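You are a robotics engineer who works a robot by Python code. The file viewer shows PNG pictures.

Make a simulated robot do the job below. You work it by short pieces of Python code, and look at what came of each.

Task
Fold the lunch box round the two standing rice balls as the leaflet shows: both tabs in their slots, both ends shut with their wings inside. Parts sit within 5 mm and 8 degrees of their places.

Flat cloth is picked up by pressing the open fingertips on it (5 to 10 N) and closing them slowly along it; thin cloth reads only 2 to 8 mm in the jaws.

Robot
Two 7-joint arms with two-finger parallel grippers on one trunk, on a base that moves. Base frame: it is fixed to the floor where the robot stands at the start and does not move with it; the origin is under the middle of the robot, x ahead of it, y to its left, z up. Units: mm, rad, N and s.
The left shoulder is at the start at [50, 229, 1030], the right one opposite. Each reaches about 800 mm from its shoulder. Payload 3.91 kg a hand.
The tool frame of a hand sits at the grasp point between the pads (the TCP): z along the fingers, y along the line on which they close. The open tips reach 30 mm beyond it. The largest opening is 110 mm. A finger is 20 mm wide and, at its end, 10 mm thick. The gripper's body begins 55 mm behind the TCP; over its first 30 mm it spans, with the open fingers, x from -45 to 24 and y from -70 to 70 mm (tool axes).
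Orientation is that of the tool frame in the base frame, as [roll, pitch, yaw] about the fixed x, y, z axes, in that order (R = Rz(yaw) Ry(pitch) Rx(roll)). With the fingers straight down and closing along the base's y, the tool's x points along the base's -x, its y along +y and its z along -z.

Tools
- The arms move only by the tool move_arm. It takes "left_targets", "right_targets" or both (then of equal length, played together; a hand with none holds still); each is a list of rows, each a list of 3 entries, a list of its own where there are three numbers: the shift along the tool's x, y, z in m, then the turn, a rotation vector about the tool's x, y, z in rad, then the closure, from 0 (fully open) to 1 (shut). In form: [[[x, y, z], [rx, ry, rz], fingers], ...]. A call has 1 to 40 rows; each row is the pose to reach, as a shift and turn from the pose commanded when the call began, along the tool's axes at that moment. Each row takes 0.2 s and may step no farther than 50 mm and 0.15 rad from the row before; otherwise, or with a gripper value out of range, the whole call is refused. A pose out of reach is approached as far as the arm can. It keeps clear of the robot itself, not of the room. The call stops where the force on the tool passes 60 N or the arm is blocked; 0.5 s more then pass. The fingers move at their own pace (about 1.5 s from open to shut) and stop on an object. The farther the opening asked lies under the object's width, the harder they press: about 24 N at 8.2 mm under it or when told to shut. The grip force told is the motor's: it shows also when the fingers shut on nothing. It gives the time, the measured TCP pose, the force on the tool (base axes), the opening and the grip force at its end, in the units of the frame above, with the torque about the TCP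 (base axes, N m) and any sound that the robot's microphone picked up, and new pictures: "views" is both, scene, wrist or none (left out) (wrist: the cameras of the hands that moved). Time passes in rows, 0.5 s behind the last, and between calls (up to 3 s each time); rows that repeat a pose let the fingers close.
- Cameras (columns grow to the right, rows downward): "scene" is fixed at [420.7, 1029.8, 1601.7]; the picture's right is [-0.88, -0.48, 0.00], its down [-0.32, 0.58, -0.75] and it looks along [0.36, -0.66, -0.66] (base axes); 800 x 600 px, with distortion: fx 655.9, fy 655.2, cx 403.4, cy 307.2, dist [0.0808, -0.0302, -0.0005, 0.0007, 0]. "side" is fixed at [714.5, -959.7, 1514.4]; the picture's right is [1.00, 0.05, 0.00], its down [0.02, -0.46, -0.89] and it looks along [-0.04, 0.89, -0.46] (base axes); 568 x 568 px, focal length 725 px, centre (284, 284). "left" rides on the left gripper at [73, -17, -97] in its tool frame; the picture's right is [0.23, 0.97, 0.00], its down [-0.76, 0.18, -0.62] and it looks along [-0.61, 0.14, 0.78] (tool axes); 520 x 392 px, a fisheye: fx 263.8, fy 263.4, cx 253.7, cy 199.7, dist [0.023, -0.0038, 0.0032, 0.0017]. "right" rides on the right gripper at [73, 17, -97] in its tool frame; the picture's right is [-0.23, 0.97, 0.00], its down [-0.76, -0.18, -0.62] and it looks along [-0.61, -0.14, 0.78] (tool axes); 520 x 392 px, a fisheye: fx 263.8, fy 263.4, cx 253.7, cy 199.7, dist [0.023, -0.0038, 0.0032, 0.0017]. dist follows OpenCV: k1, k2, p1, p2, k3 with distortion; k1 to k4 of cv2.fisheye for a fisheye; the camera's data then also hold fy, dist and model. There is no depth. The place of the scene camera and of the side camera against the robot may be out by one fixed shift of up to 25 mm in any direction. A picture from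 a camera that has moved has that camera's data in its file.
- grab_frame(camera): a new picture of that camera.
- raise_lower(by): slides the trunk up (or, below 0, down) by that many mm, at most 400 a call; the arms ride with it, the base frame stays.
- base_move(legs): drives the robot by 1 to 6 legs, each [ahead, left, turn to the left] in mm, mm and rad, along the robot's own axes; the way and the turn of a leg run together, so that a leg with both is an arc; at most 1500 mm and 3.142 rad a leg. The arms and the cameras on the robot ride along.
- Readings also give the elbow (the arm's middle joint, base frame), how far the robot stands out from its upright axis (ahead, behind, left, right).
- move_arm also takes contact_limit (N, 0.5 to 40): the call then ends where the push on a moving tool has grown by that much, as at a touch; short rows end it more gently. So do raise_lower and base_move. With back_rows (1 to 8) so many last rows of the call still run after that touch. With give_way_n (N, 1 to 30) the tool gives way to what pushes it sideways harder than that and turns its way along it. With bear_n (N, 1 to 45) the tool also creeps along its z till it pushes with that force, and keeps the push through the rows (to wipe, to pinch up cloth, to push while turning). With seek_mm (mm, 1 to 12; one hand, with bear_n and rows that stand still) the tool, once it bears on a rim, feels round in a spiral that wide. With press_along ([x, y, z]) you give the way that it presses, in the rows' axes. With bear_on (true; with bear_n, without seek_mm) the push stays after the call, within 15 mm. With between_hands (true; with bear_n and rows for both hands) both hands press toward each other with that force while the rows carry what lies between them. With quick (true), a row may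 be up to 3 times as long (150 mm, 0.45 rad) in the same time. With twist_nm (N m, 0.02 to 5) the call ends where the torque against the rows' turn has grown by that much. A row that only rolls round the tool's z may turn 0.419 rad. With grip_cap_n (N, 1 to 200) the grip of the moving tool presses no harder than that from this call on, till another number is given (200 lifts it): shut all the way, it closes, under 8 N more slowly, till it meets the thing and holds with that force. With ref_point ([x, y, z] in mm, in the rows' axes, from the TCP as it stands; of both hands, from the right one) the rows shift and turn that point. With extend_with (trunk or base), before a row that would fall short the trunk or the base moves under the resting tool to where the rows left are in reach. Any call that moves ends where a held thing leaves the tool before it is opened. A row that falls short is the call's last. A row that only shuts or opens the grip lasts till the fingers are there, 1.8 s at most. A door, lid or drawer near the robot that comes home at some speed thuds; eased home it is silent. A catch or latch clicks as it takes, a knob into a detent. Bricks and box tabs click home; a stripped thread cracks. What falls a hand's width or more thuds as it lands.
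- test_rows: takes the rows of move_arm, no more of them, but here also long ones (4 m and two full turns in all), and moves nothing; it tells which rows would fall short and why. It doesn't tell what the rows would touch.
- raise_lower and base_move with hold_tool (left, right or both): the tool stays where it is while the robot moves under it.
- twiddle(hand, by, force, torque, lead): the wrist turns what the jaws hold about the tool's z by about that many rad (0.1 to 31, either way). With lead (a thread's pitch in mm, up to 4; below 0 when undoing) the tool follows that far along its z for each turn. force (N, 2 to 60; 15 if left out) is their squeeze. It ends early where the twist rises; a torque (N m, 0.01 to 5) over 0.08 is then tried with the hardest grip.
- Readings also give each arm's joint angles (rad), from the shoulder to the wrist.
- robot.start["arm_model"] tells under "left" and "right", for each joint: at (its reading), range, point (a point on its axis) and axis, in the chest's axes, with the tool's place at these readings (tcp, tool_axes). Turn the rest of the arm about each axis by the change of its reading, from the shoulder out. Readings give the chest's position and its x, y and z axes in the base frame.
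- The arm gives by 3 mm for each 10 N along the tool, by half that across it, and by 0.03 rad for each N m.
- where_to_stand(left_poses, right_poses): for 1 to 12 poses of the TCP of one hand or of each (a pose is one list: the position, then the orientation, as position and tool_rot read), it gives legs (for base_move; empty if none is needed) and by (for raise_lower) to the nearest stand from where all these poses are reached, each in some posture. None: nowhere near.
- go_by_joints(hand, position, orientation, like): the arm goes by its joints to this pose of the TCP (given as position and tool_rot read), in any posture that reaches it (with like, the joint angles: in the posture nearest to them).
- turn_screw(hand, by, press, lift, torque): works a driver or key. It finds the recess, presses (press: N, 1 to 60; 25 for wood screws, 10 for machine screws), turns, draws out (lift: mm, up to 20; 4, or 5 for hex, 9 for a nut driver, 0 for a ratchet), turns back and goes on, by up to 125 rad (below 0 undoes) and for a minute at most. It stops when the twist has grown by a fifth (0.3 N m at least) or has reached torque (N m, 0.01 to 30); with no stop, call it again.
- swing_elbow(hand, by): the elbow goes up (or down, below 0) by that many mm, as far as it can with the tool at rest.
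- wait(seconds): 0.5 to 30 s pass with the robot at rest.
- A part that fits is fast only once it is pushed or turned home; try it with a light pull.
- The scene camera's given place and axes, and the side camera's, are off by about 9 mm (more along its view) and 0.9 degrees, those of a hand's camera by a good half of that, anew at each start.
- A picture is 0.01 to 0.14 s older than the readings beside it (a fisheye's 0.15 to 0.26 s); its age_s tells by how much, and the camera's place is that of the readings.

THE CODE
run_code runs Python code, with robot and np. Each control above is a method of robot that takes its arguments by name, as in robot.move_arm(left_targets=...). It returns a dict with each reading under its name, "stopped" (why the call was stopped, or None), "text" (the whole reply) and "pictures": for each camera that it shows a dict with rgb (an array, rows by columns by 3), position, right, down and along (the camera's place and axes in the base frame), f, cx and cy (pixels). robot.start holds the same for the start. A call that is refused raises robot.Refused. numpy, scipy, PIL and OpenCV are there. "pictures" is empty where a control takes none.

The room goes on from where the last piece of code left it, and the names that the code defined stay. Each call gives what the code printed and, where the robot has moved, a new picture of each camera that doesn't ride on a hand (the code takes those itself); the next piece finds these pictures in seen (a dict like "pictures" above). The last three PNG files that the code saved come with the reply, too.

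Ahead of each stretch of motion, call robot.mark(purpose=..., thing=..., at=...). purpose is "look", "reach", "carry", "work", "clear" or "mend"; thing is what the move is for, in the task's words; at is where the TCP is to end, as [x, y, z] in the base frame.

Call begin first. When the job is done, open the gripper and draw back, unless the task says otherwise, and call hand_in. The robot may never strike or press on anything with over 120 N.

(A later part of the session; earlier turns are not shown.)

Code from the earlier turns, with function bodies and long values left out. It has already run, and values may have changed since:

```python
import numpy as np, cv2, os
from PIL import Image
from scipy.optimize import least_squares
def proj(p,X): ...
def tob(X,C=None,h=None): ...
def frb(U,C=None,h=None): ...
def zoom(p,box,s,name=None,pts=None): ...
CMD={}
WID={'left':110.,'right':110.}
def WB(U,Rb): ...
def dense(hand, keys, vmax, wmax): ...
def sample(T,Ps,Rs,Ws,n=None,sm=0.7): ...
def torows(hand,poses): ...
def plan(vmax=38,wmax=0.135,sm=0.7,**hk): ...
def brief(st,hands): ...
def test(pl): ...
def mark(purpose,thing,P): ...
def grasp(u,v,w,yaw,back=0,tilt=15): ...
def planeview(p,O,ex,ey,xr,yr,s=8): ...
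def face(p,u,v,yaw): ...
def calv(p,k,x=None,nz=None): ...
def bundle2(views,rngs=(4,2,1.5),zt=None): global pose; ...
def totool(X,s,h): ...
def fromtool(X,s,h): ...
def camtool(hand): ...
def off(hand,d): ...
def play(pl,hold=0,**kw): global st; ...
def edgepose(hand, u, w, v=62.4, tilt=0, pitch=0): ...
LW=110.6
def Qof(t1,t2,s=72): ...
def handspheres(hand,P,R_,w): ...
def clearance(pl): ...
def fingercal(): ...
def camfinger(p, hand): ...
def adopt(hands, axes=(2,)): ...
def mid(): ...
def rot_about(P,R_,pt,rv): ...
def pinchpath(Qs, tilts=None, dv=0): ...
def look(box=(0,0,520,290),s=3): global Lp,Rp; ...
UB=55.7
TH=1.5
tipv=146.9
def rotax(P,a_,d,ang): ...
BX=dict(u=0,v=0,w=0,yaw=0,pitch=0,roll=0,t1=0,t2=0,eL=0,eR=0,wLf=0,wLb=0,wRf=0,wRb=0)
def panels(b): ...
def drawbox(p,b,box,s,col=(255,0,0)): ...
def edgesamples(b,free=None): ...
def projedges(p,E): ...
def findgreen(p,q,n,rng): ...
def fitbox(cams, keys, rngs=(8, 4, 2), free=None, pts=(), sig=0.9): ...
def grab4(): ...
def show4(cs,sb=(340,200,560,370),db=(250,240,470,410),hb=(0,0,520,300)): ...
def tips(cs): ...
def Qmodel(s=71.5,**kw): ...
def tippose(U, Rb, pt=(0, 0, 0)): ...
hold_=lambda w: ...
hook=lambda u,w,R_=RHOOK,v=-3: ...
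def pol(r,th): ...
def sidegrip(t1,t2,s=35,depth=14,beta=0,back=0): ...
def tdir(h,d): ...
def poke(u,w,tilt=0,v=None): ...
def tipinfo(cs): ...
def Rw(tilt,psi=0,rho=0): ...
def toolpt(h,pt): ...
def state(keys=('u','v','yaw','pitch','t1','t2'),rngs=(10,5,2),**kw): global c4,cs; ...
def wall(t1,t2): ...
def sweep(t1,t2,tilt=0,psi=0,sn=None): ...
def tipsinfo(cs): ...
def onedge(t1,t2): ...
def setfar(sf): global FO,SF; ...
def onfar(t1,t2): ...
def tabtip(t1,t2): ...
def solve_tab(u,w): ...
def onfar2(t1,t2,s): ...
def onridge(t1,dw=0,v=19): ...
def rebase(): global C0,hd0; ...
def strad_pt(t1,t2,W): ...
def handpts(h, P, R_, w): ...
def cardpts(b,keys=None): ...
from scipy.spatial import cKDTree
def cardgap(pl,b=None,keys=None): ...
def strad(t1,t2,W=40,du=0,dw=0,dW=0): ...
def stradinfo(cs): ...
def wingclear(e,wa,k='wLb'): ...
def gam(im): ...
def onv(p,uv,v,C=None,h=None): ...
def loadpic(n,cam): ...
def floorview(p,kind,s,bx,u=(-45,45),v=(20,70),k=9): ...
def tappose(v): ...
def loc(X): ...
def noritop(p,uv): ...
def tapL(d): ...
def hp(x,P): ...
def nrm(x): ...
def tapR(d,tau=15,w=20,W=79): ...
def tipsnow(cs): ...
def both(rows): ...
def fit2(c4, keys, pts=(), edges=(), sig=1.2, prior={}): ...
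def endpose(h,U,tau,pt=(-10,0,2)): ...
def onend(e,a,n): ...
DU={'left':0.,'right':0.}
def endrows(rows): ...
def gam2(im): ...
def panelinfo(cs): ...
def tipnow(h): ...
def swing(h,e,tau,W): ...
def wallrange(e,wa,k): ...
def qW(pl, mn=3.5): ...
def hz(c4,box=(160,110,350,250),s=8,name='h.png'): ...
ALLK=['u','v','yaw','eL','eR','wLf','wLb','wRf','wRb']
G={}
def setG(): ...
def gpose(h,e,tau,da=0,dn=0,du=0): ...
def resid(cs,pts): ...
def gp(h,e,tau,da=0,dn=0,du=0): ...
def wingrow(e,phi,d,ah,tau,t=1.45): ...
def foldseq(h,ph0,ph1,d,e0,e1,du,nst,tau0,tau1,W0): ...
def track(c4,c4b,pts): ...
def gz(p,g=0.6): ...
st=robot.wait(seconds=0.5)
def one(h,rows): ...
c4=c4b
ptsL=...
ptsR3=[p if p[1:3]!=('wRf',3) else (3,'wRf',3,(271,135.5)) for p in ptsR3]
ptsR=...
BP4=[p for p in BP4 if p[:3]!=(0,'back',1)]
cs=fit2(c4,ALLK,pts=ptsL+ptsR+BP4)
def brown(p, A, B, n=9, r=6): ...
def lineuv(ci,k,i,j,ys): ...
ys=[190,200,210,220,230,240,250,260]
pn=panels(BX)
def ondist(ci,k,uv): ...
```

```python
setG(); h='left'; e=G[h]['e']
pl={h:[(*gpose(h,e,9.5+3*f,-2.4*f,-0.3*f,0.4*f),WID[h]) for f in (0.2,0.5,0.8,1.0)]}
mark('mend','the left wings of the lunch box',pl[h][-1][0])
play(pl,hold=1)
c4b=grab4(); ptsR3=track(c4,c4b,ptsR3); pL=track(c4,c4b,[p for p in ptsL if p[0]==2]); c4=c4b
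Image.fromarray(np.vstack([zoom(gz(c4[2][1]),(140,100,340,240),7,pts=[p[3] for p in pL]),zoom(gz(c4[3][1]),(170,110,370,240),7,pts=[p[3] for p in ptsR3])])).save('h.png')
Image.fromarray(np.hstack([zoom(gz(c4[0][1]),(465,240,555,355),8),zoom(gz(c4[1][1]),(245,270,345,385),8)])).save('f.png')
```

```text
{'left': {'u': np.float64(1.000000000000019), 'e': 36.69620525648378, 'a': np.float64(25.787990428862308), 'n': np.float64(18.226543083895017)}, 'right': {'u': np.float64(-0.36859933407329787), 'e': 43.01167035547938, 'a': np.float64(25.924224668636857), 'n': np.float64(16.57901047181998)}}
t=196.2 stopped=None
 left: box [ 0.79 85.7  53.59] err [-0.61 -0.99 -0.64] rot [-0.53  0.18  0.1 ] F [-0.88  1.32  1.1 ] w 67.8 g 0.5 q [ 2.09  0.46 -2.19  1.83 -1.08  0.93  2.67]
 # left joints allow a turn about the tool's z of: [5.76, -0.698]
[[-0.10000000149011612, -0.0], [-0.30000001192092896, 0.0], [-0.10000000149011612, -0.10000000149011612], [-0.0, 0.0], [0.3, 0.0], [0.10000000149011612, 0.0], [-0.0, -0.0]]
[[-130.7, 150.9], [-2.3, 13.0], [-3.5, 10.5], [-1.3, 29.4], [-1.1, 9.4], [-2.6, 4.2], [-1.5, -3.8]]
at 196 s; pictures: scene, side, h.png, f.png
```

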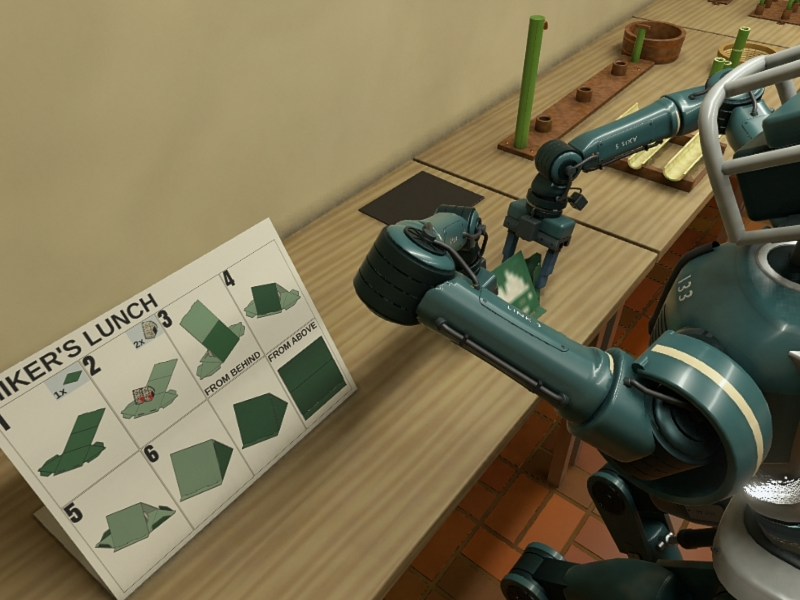

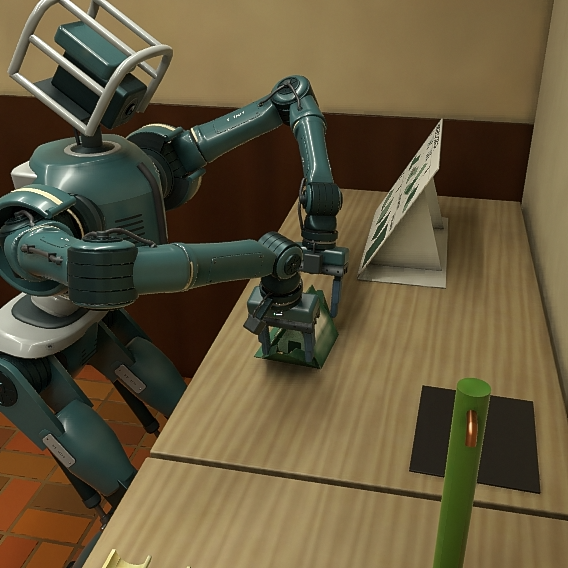

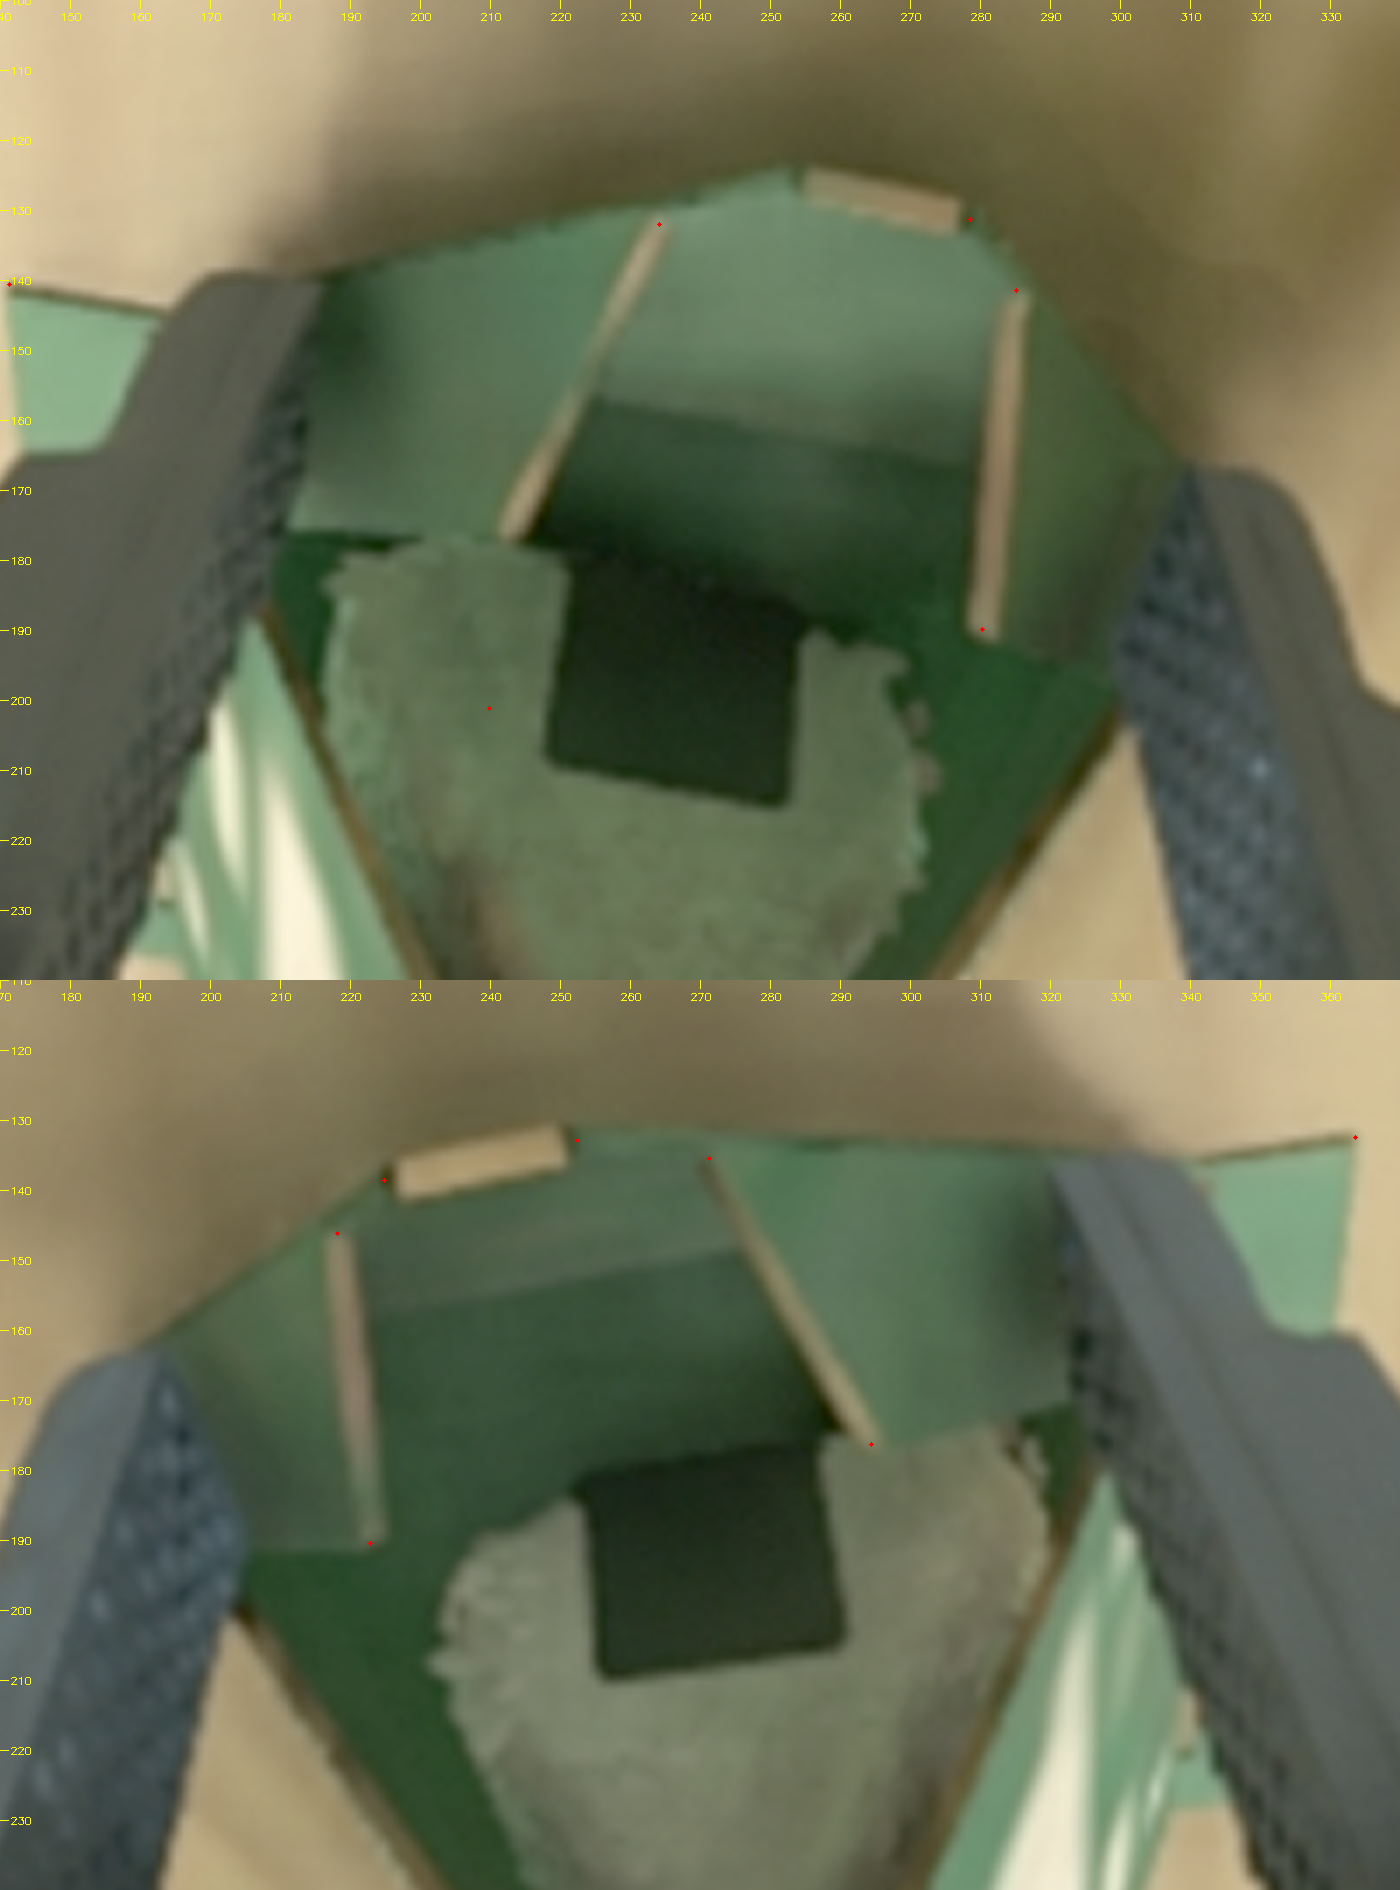

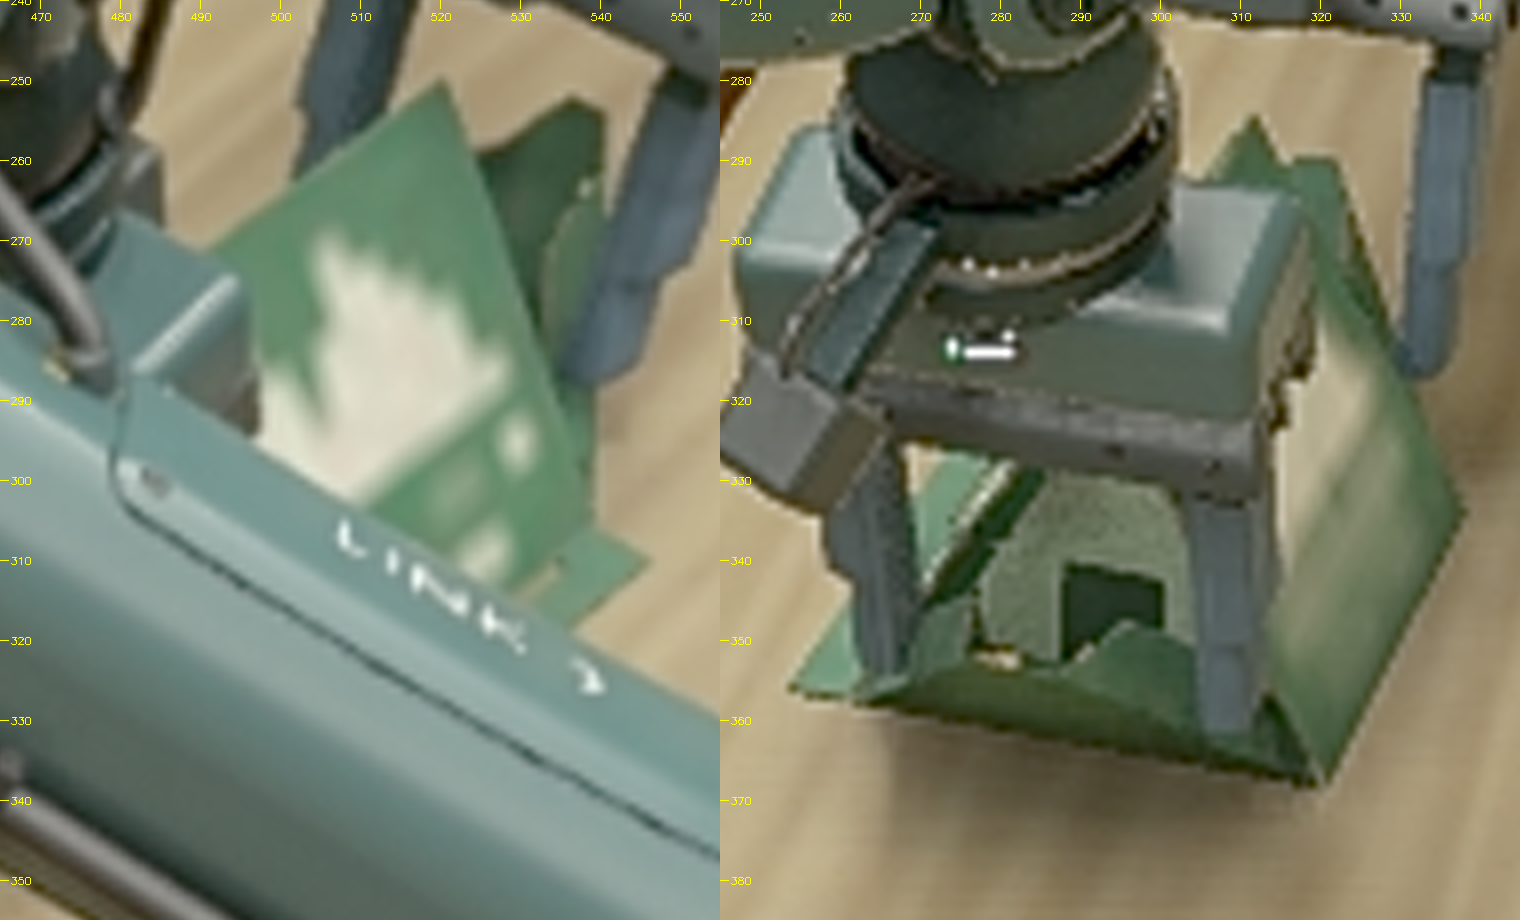

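```python
ptsL=[(2,'endL',3,(253,125.3)),(2,'endL',4,(279,131)),(2,'wLf',3,(234.3,132)),(2,'wLf',2,(212.8,177)),(2,'wLb',3,(285.2,141.5)),(2,'wLb',2,(280.3,190.5)),(2,'base',0,(141.3,140.7)),(1,'endL',3,(316.3,289.4)),(1,'endL',4,(321.8,290))]
ptsR=ptsR3+[(0,'endR',4,(536.7,252.2)),(0,'endR',3,(540.8,254.8)),(1,'endR',3,(276.8,352)),(1,'endR',4,(283.6,353)),(1,'wRb',2,(295.5,347.5))]
cs=fit2(c4,ALLK,pts=ptsL+ptsR+BP4); panelinfo(cs); resid(cs,ptsL)
pn=panels(BX)
for k in ('wLf','wLb','wRf','wRb'): X=loc(pn[k][1]); print(k,X,'inside by',round(float(((55.7-abs(X[0]))*0.866-(X[2]-0.75)*0.5)-1.5),2))
print(ondist(2,'wLb',np.array([299.3,191.5])))
```

```text
rms 0.57 {'u': (-0.1, 0.4), 'v': (0.2, 0.5), 'yaw': (-0.0, 0.2), 'eL': (39.2, 0.6), 'eR': (43.1, 0.3), 'wLf': (111.7, 1.0), 'wLb': (106.9, 1.2), 'wRf': (108.1, 0.9), 'wRb': (105.3, 1.0)} [-0.5  -0.69 -0.83  0.87  0.73 -1.08]
left cam [ 0.65 70.98 28.78] a 24.4 n 16.3
left read [ 1.12 69.38 28.41] a 22.9 n 17.0
left cmd [ 1.47 70.28 29.1 ] a 24.0 n 17.0
right cam [  0.34 -68.83  31.07] a 25.4 n 17.8
right read [ -0.95 -69.11  32.25] a 26.4 n 18.4
right cmd [ -0.3  -70.2   30.56] a 26.0 n 16.5
[(2, 'endL', 3, [-1.0, 0.5]), (2, 'endL', 4, [0.4, 0.8]), (2, 'wLf', 3, [-0.7, -2.1]), (2, 'wLf', 2, [-0.1, -0.4]), (2, 'wLb', 3, [1.5, -0.3]), (2, 'wLb', 2, [0.1, -0.3]), (2, 'base', 0, [0.1, 1.5]), (1, 'endL', 3, [0.8, -0.4]), (1, 'endL', 4, [0.3, -0.3])]
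wLf [-38.08  60.05  22.28] inside by 2.99
wLb [39.42 60.31 23.18] inside by 1.38
wRf [-39.09 -58.76  22.78] inside by 1.87
wRb [ 39.86 -58.9   23.27] inside by 0.95
(array([13.8, 15.8]), array([37. , 68.6, 25.6]))
at 196 s; pictures: none, as the robot has not moved
```

```python
setG(); h='left'; e=G[h]['e']
pl={h:[(*gpose(h,e+7.5*f,12.5-5.5*f,0.6*f,0,-0.3*f),WID[h]) for f in (0.1,0.3,0.55,0.8,0.95,1.0)]}
test(pl); clearance(pl); print(onend(e+7.5,G[h]['a']+.6,G[h]['n']))
mark('work','the left end of the lunch box, wings inside',pl[h][-1][0])
play(pl,hold=1)
c4b=grab4(); ptsR3=track(c4,c4b,ptsR3); pL=track(c4,c4b,[p for p in ptsL if p[0]==2]); c4=c4b
Image.fromarray(np.vstack([zoom(gz(c4[2][1]),(140,100,340,240),7,pts=[p[3] for p in pL]),zoom(gz(c4[3][1]),(170,110,370,240),7,pts=[p[3] for p in ptsR3])])).save('h.png')
Image.fromarray(np.hstack([zoom(gz(c4[0][1]),(465,240,555,355),8),zoom(gz(c4[1][1]),(245,270,345,385),8)])).save('f.png')
```

```text
{'left': {'u': np.float64(1.400000000000072), 'e': 39.23671740401484, 'a': np.float64(24.15961096529044), 'n': np.float64(16.872232847051244)}, 'right': {'u': np.float64(-0.36859933407329787), 'e': 43.05271709928415, 'a': np.float64(25.93609523188088), 'n': np.float64(16.56043408300284)}}
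6 rows: every row is in reach
hand-hand 92.0 5 leaflet 143.0 0 table 95.0 q {'left': array([ 2.11,  0.38, -2.2 ,  1.79, -1.07,  1.  ,  2.7 ]), 'right': array([ 1.88,  0.66, -1.94,  1.84, -1.25,  1.12,  2.62])}
(np.float64(67.08248035554826), np.float64(30.34366408739462))
t=197.7 stopped=None
 left: box [-1.08 78.87 57.09] err [-2.18 -1.79  0.19] rot [-0.64 -0.16  0.22] F [-0.38 -0.52  1.1 ] w 67.8 g 0.4 q [ 2.12  0.37 -2.22  1.8  -1.06  0.97  2.7 ]
 # left joints allow a turn about the tool's z of: [5.76, -0.524]
[[0.0, -0.20000000298023224], [0.10000000149011612, -0.20000000298023224], [0.0, -0.10000000149011612], [0.0, -0.10000000149011612], [-0.10000000149011612, -0.10000000149011612], [-0.10000000149011612, -0.10000000149011612], [0.0, -0.10000000149011612]]
[[2.7, -0.1], [2.5, -0.1], [1.5, -0.4], [0.1, -0.4], [0.9, 9.1], [1.4, -2.1], [1.5, -1.5]]
at 198 s; pictures: scene, side, h.png, f.png
```

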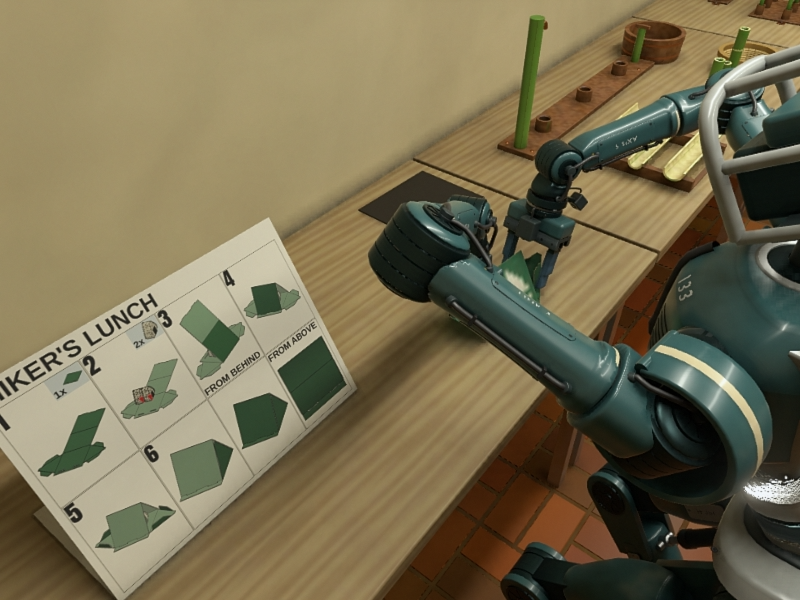

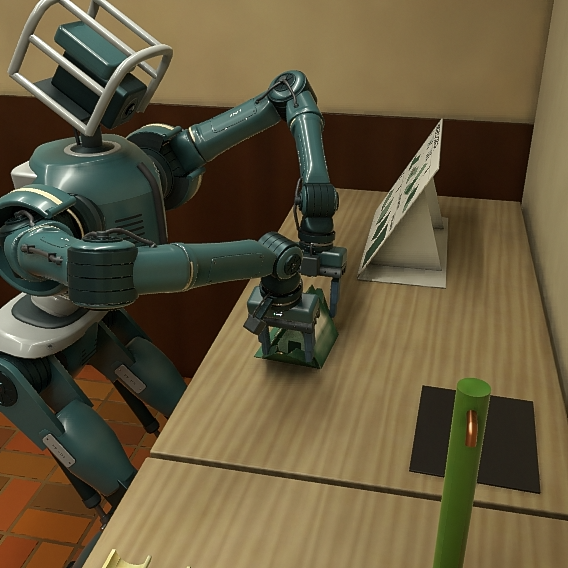

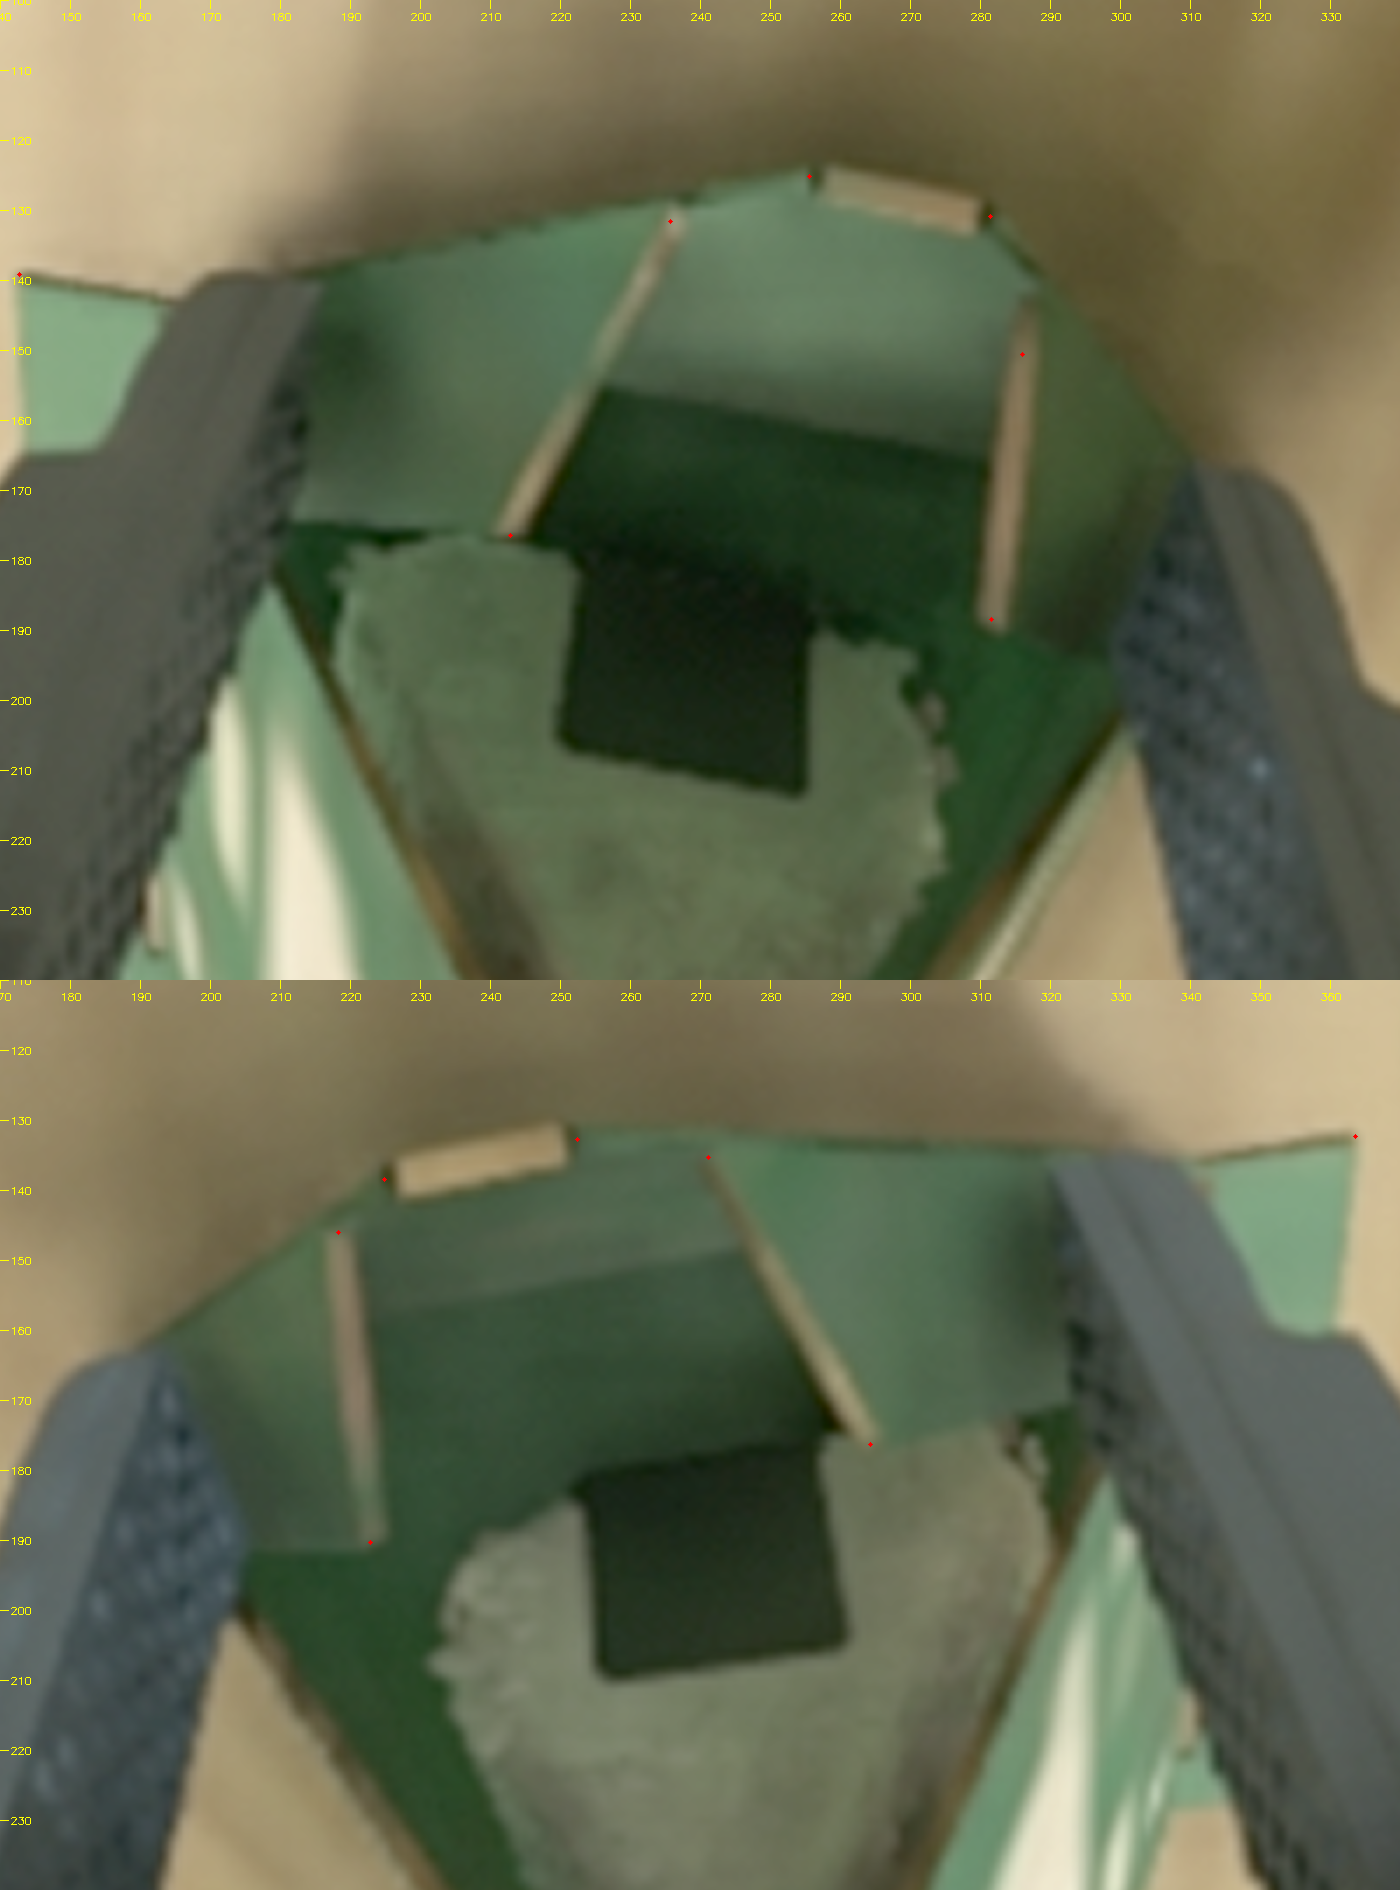

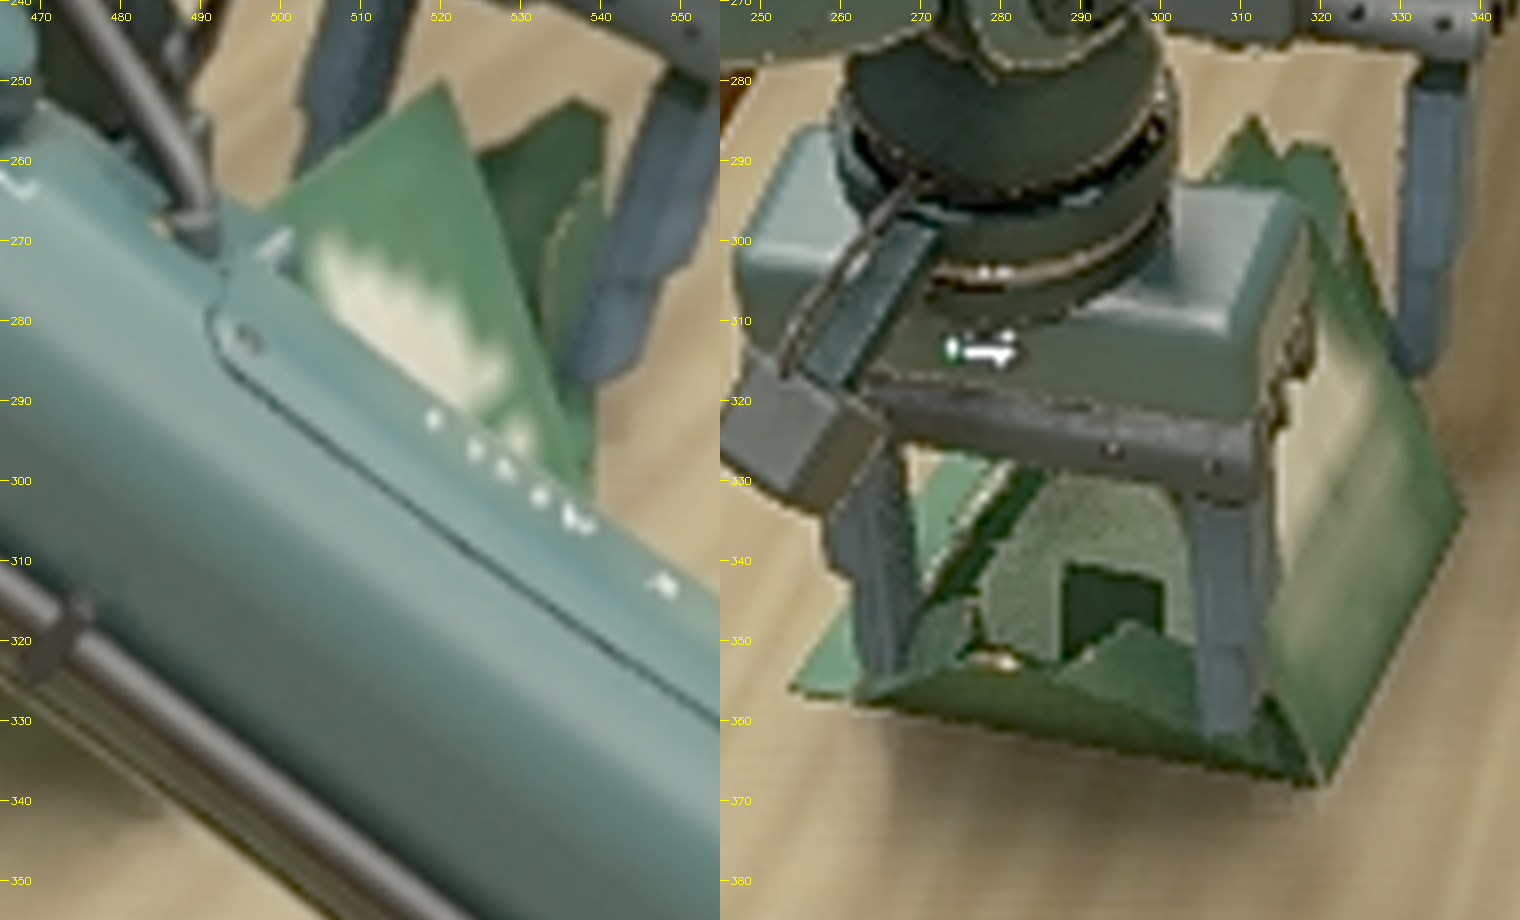

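```python
BX.update(eL=46,wLf=105,wLb=104,wRf=105,wRb=104)
tl,tr=tipnow('left'),tipnow('right'); print(tl,tr)
DU.update(left=0.8,right=0.2)
def hv(h,rows): return [(*endpose(h,(DU[h],v,w),t),W) for v,w,t,W in rows]
k={'left':hv('left',[(tl[1]+3,tl[2]+0.5,8,84),(92,30,24,84),(114,29,40,84)]),'right':hv('right',[(tr[1]+3,tr[2]+0.5,15,84),(94,30,28,84),(114,29,40,84)])}
pl=plan(14,wmax=0.11,**k)
pl={h:[(P,R_,84.) for P,R_,W in v] for h,v in pl.items()}
test(pl); clearance(pl); cardgap(pl)
print([np.round(tob(x[0]+x[1]@[-10,0,30]),1).tolist() for x in pl['left']])
plrel=pl
# end state of the push
for e in (90,100,110,114):
    b={**BX,'eL':e,'eR':e}; T=cKDTree(cardpts(b,['front','back','base']))
    for a,t in ((36,40),(42,40),(42,45)):
        P,R_=endpose('left',(0,*onend(e,a,-0.75)),t); print(e,a,t,'wall gap',T.query(handpts('left',P,R_,6))[0].min().round(1),end=' | ')
    print()
```

```text
[ 1.1  67.08 30.34] [-0.37 70.05 30.56]
9 rows: every row is in reach
hand-hand 95.0 0 leaflet 67.0 8 table 46.0 q {'left': array([ 1.87,  0.92, -2.09,  1.9 , -0.9 ,  0.75,  2.18]), 'right': array([ 1.65,  1.01, -1.81,  1.84, -0.99,  0.94,  2.14])}
left card gap [ 1.  6.  7.  8.  9. 12. 18. 23. 25.]
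right card gap [ 2.  7.  8.  9. 10. 13. 17. 22. 24.]
[[1.0, 67.9, 28.4], [0.9, 71.1, 28.5], [0.8, 77.5, 28.3], [0.8, 85.5, 28.0], [0.8, 93.7, 27.7], [0.8, 101.8, 27.3], [0.8, 109.2, 27.1], [0.8, 113.2, 27.0], [0.8, 114.0, 27.0]]
90 36 40 wall gap 16.9 | 90 42 40 wall gap 14.4 | 90 42 45 wall gap 15.1 | 
100 36 40 wall gap 13.3 | 100 42 40 wall gap 10.8 | 100 42 45 wall gap 12.5 | 
110 36 40 wall gap 10.0 | 110 42 40 wall gap 6.6 | 110 42 45 wall gap 8.0 | 
114 36 40 wall gap 9.6 | 114 42 40 wall gap 6.7 | 114 42 45 wall gap 7.6 | 
at 198 s; pictures: scene, side
```

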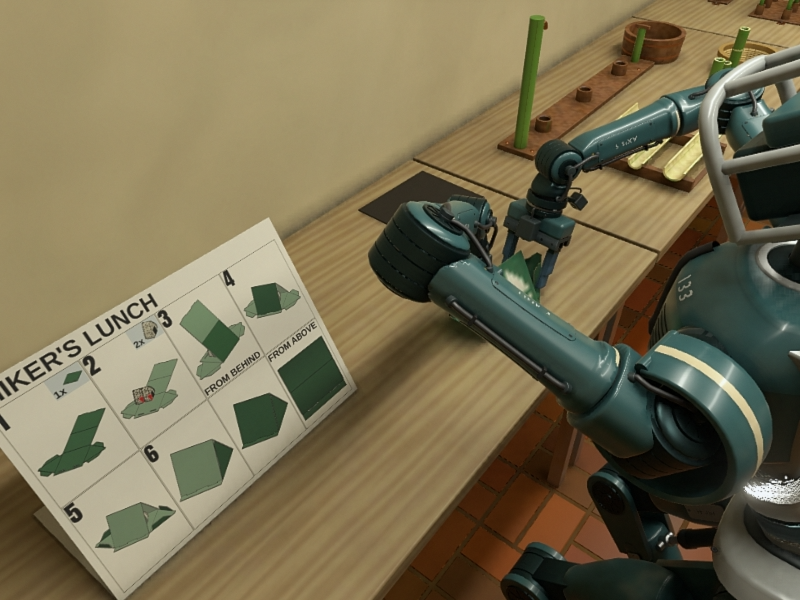

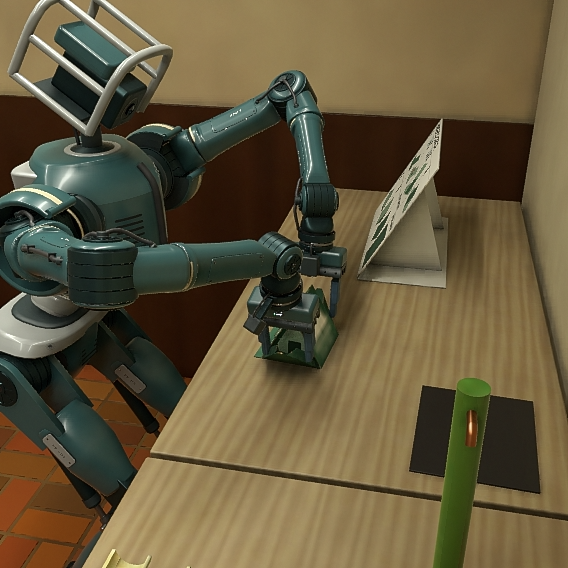

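```python
ptsL=[(2,'endL',3,(255.7,125.2)),(2,'endL',4,(281.5,130.9)),(2,'wLf',3,(236.5,131)),(2,'wLf',2,(212.8,176.6)),(2,'wLb',3,(286.8,142)),(2,'wLb',2,(281.8,189.7)),(2,'base',0,(142.8,139.2)),(1,'endL',3,(315.8,287.8)),(1,'endL',4,(321.2,288.5))]
ptsR=ptsR3+[(0,'endR',4,(536.7,252.2)),(0,'endR',3,(540.8,254.8)),(1,'endR',3,(276.8,352)),(1,'endR',4,(283.6,353)),(1,'wRb',2,(295.5,347.5))]
ed=[(2,'front',0,1,(181.5,186)),(2,'front',0,1,(207.5,238.5)),(2,'back',0,1,(297,205)),(2,'back',0,1,(275,238)),(3,'front',10,11,(321.8,190)),(3,'front',10,11,(296,250)),(3,'back',2,3,(212.5,210)),(3,'back',2,3,(234,240)),
    (2,'base',0,1,(226,155.3)),(2,'base',0,1,(280,166.3)),(3,'base',2,3,(224,158.5)),(3,'base',2,3,(275,149))]
cs=fit2(c4,ALLK,pts=ptsL+ptsR+BP4,edges=ed); panelinfo(cs)
noritop(cs[2],[(219.8,206.5),(254.8,214)]); noritop(cs[3],[(255.3,210),(291.3,204.8)])
Image.fromarray(np.hstack([zoom(gz(cs[2],0.5),(180,165,285,240),7),zoom(gz(cs[3],0.5),(225,165,330,240),7)])).save('h.png')
```

```text
rms 0.58 {'u': (-0.0, 0.3), 'v': (0.3, 0.5), 'yaw': (-0.1, 0.1), 'eL': (45.1, 0.3), 'eR': (43.0, 0.2), 'wLf': (108.1, 0.9), 'wLb': (107.0, 1.0), 'wRf': (107.9, 0.9), 'wRb': (105.8, 0.9)} [-0.3   0.22 -1.95  0.97  0.75 -0.97]
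left cam [-0.22 68.11 30.71] a 25.2 n 17.1
left read [-0.83 64.96 30.57] a 22.9 n 19.2
left cmd [ 1.05 66.83 30.34] a 24.1 n 17.8
right cam [  0.2  -68.87  30.95] a 25.3 n 17.7
right read [ -0.88 -69.3   32.15] a 26.4 n 18.3
right cmd [ -0.26 -70.3   30.56] a 26.1 n 16.4
 top corners [-9.71 40.96 14.19 39.48] mid [ 2.24 40.22] yaw -3.5 len 23.9
 top corners [ 11.64 -35.41 -13.02 -34.26] mid [ -0.69 -34.84] yaw -2.7 len 24.7
at 198 s; pictures: h.png
```

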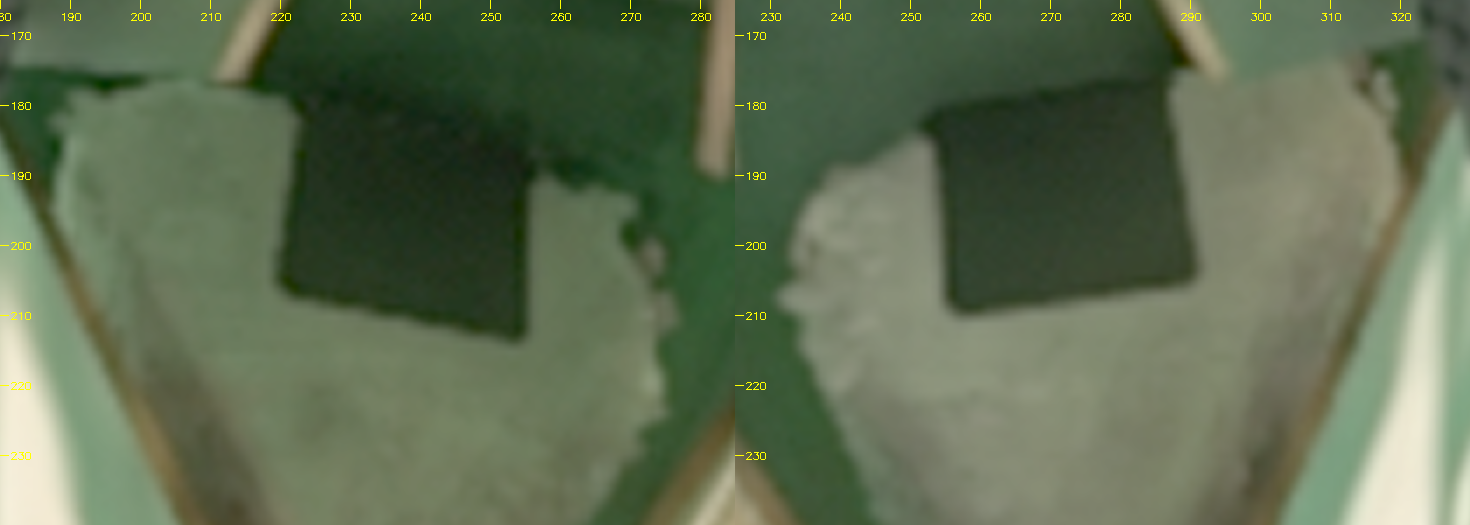

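```python
pl={h:[(*CMD[h],84.)]+v for h,v in plrel.items()}
pl={h:[(v[0][0]+0.15*(v[1][0]-v[0][0]),v[0][1],76.)]+v[1:] for h,v in pl.items()}
mark('reach','the outer faces of both ends of the lunch box',pl['left'][-1][0])
play(pl,grip_cap_n=200)
c4=grab4()
Image.fromarray(np.vstack([zoom(gz(c4[2][1]),(140,130,370,290),6),zoom(gz(c4[3][1]),(140,130,370,290),6)])).save('h.png')
Image.fromarray(np.hstack([zoom(gz(c4[0][1]),(440,240,555,355),7),zoom(gz(c4[1][1]),(245,270,345,385),7)])).save('f.png')
```

```text
t=200.4 stopped=None
 left: box [ -0.78 139.99  43.79] err [-1.58 -0.96  0.23] rot [-0.56 -0.11  0.25] F [0.04 0.63 0.7 ] w 83.9 g 0.0 q [ 1.86  0.91 -2.08  1.91 -0.91  0.73  2.18]
 right: box [   1.74 -140.76   44.89] err [1.54 0.19 1.33] rot [ 0.16 -0.05  0.01] F [ 0.8   0.11 -0.7 ] w 84.7 g 0.2 q [ 1.65  1.02 -1.8   1.85 -1.    0.94  2.14]
 # left joints allow a turn about the tool's z of: [5.411, -1.222]
 # right joints allow a turn about the tool's z of: [1.222, -5.236]
at 200 s; pictures: scene, side, h.png, f.png
```

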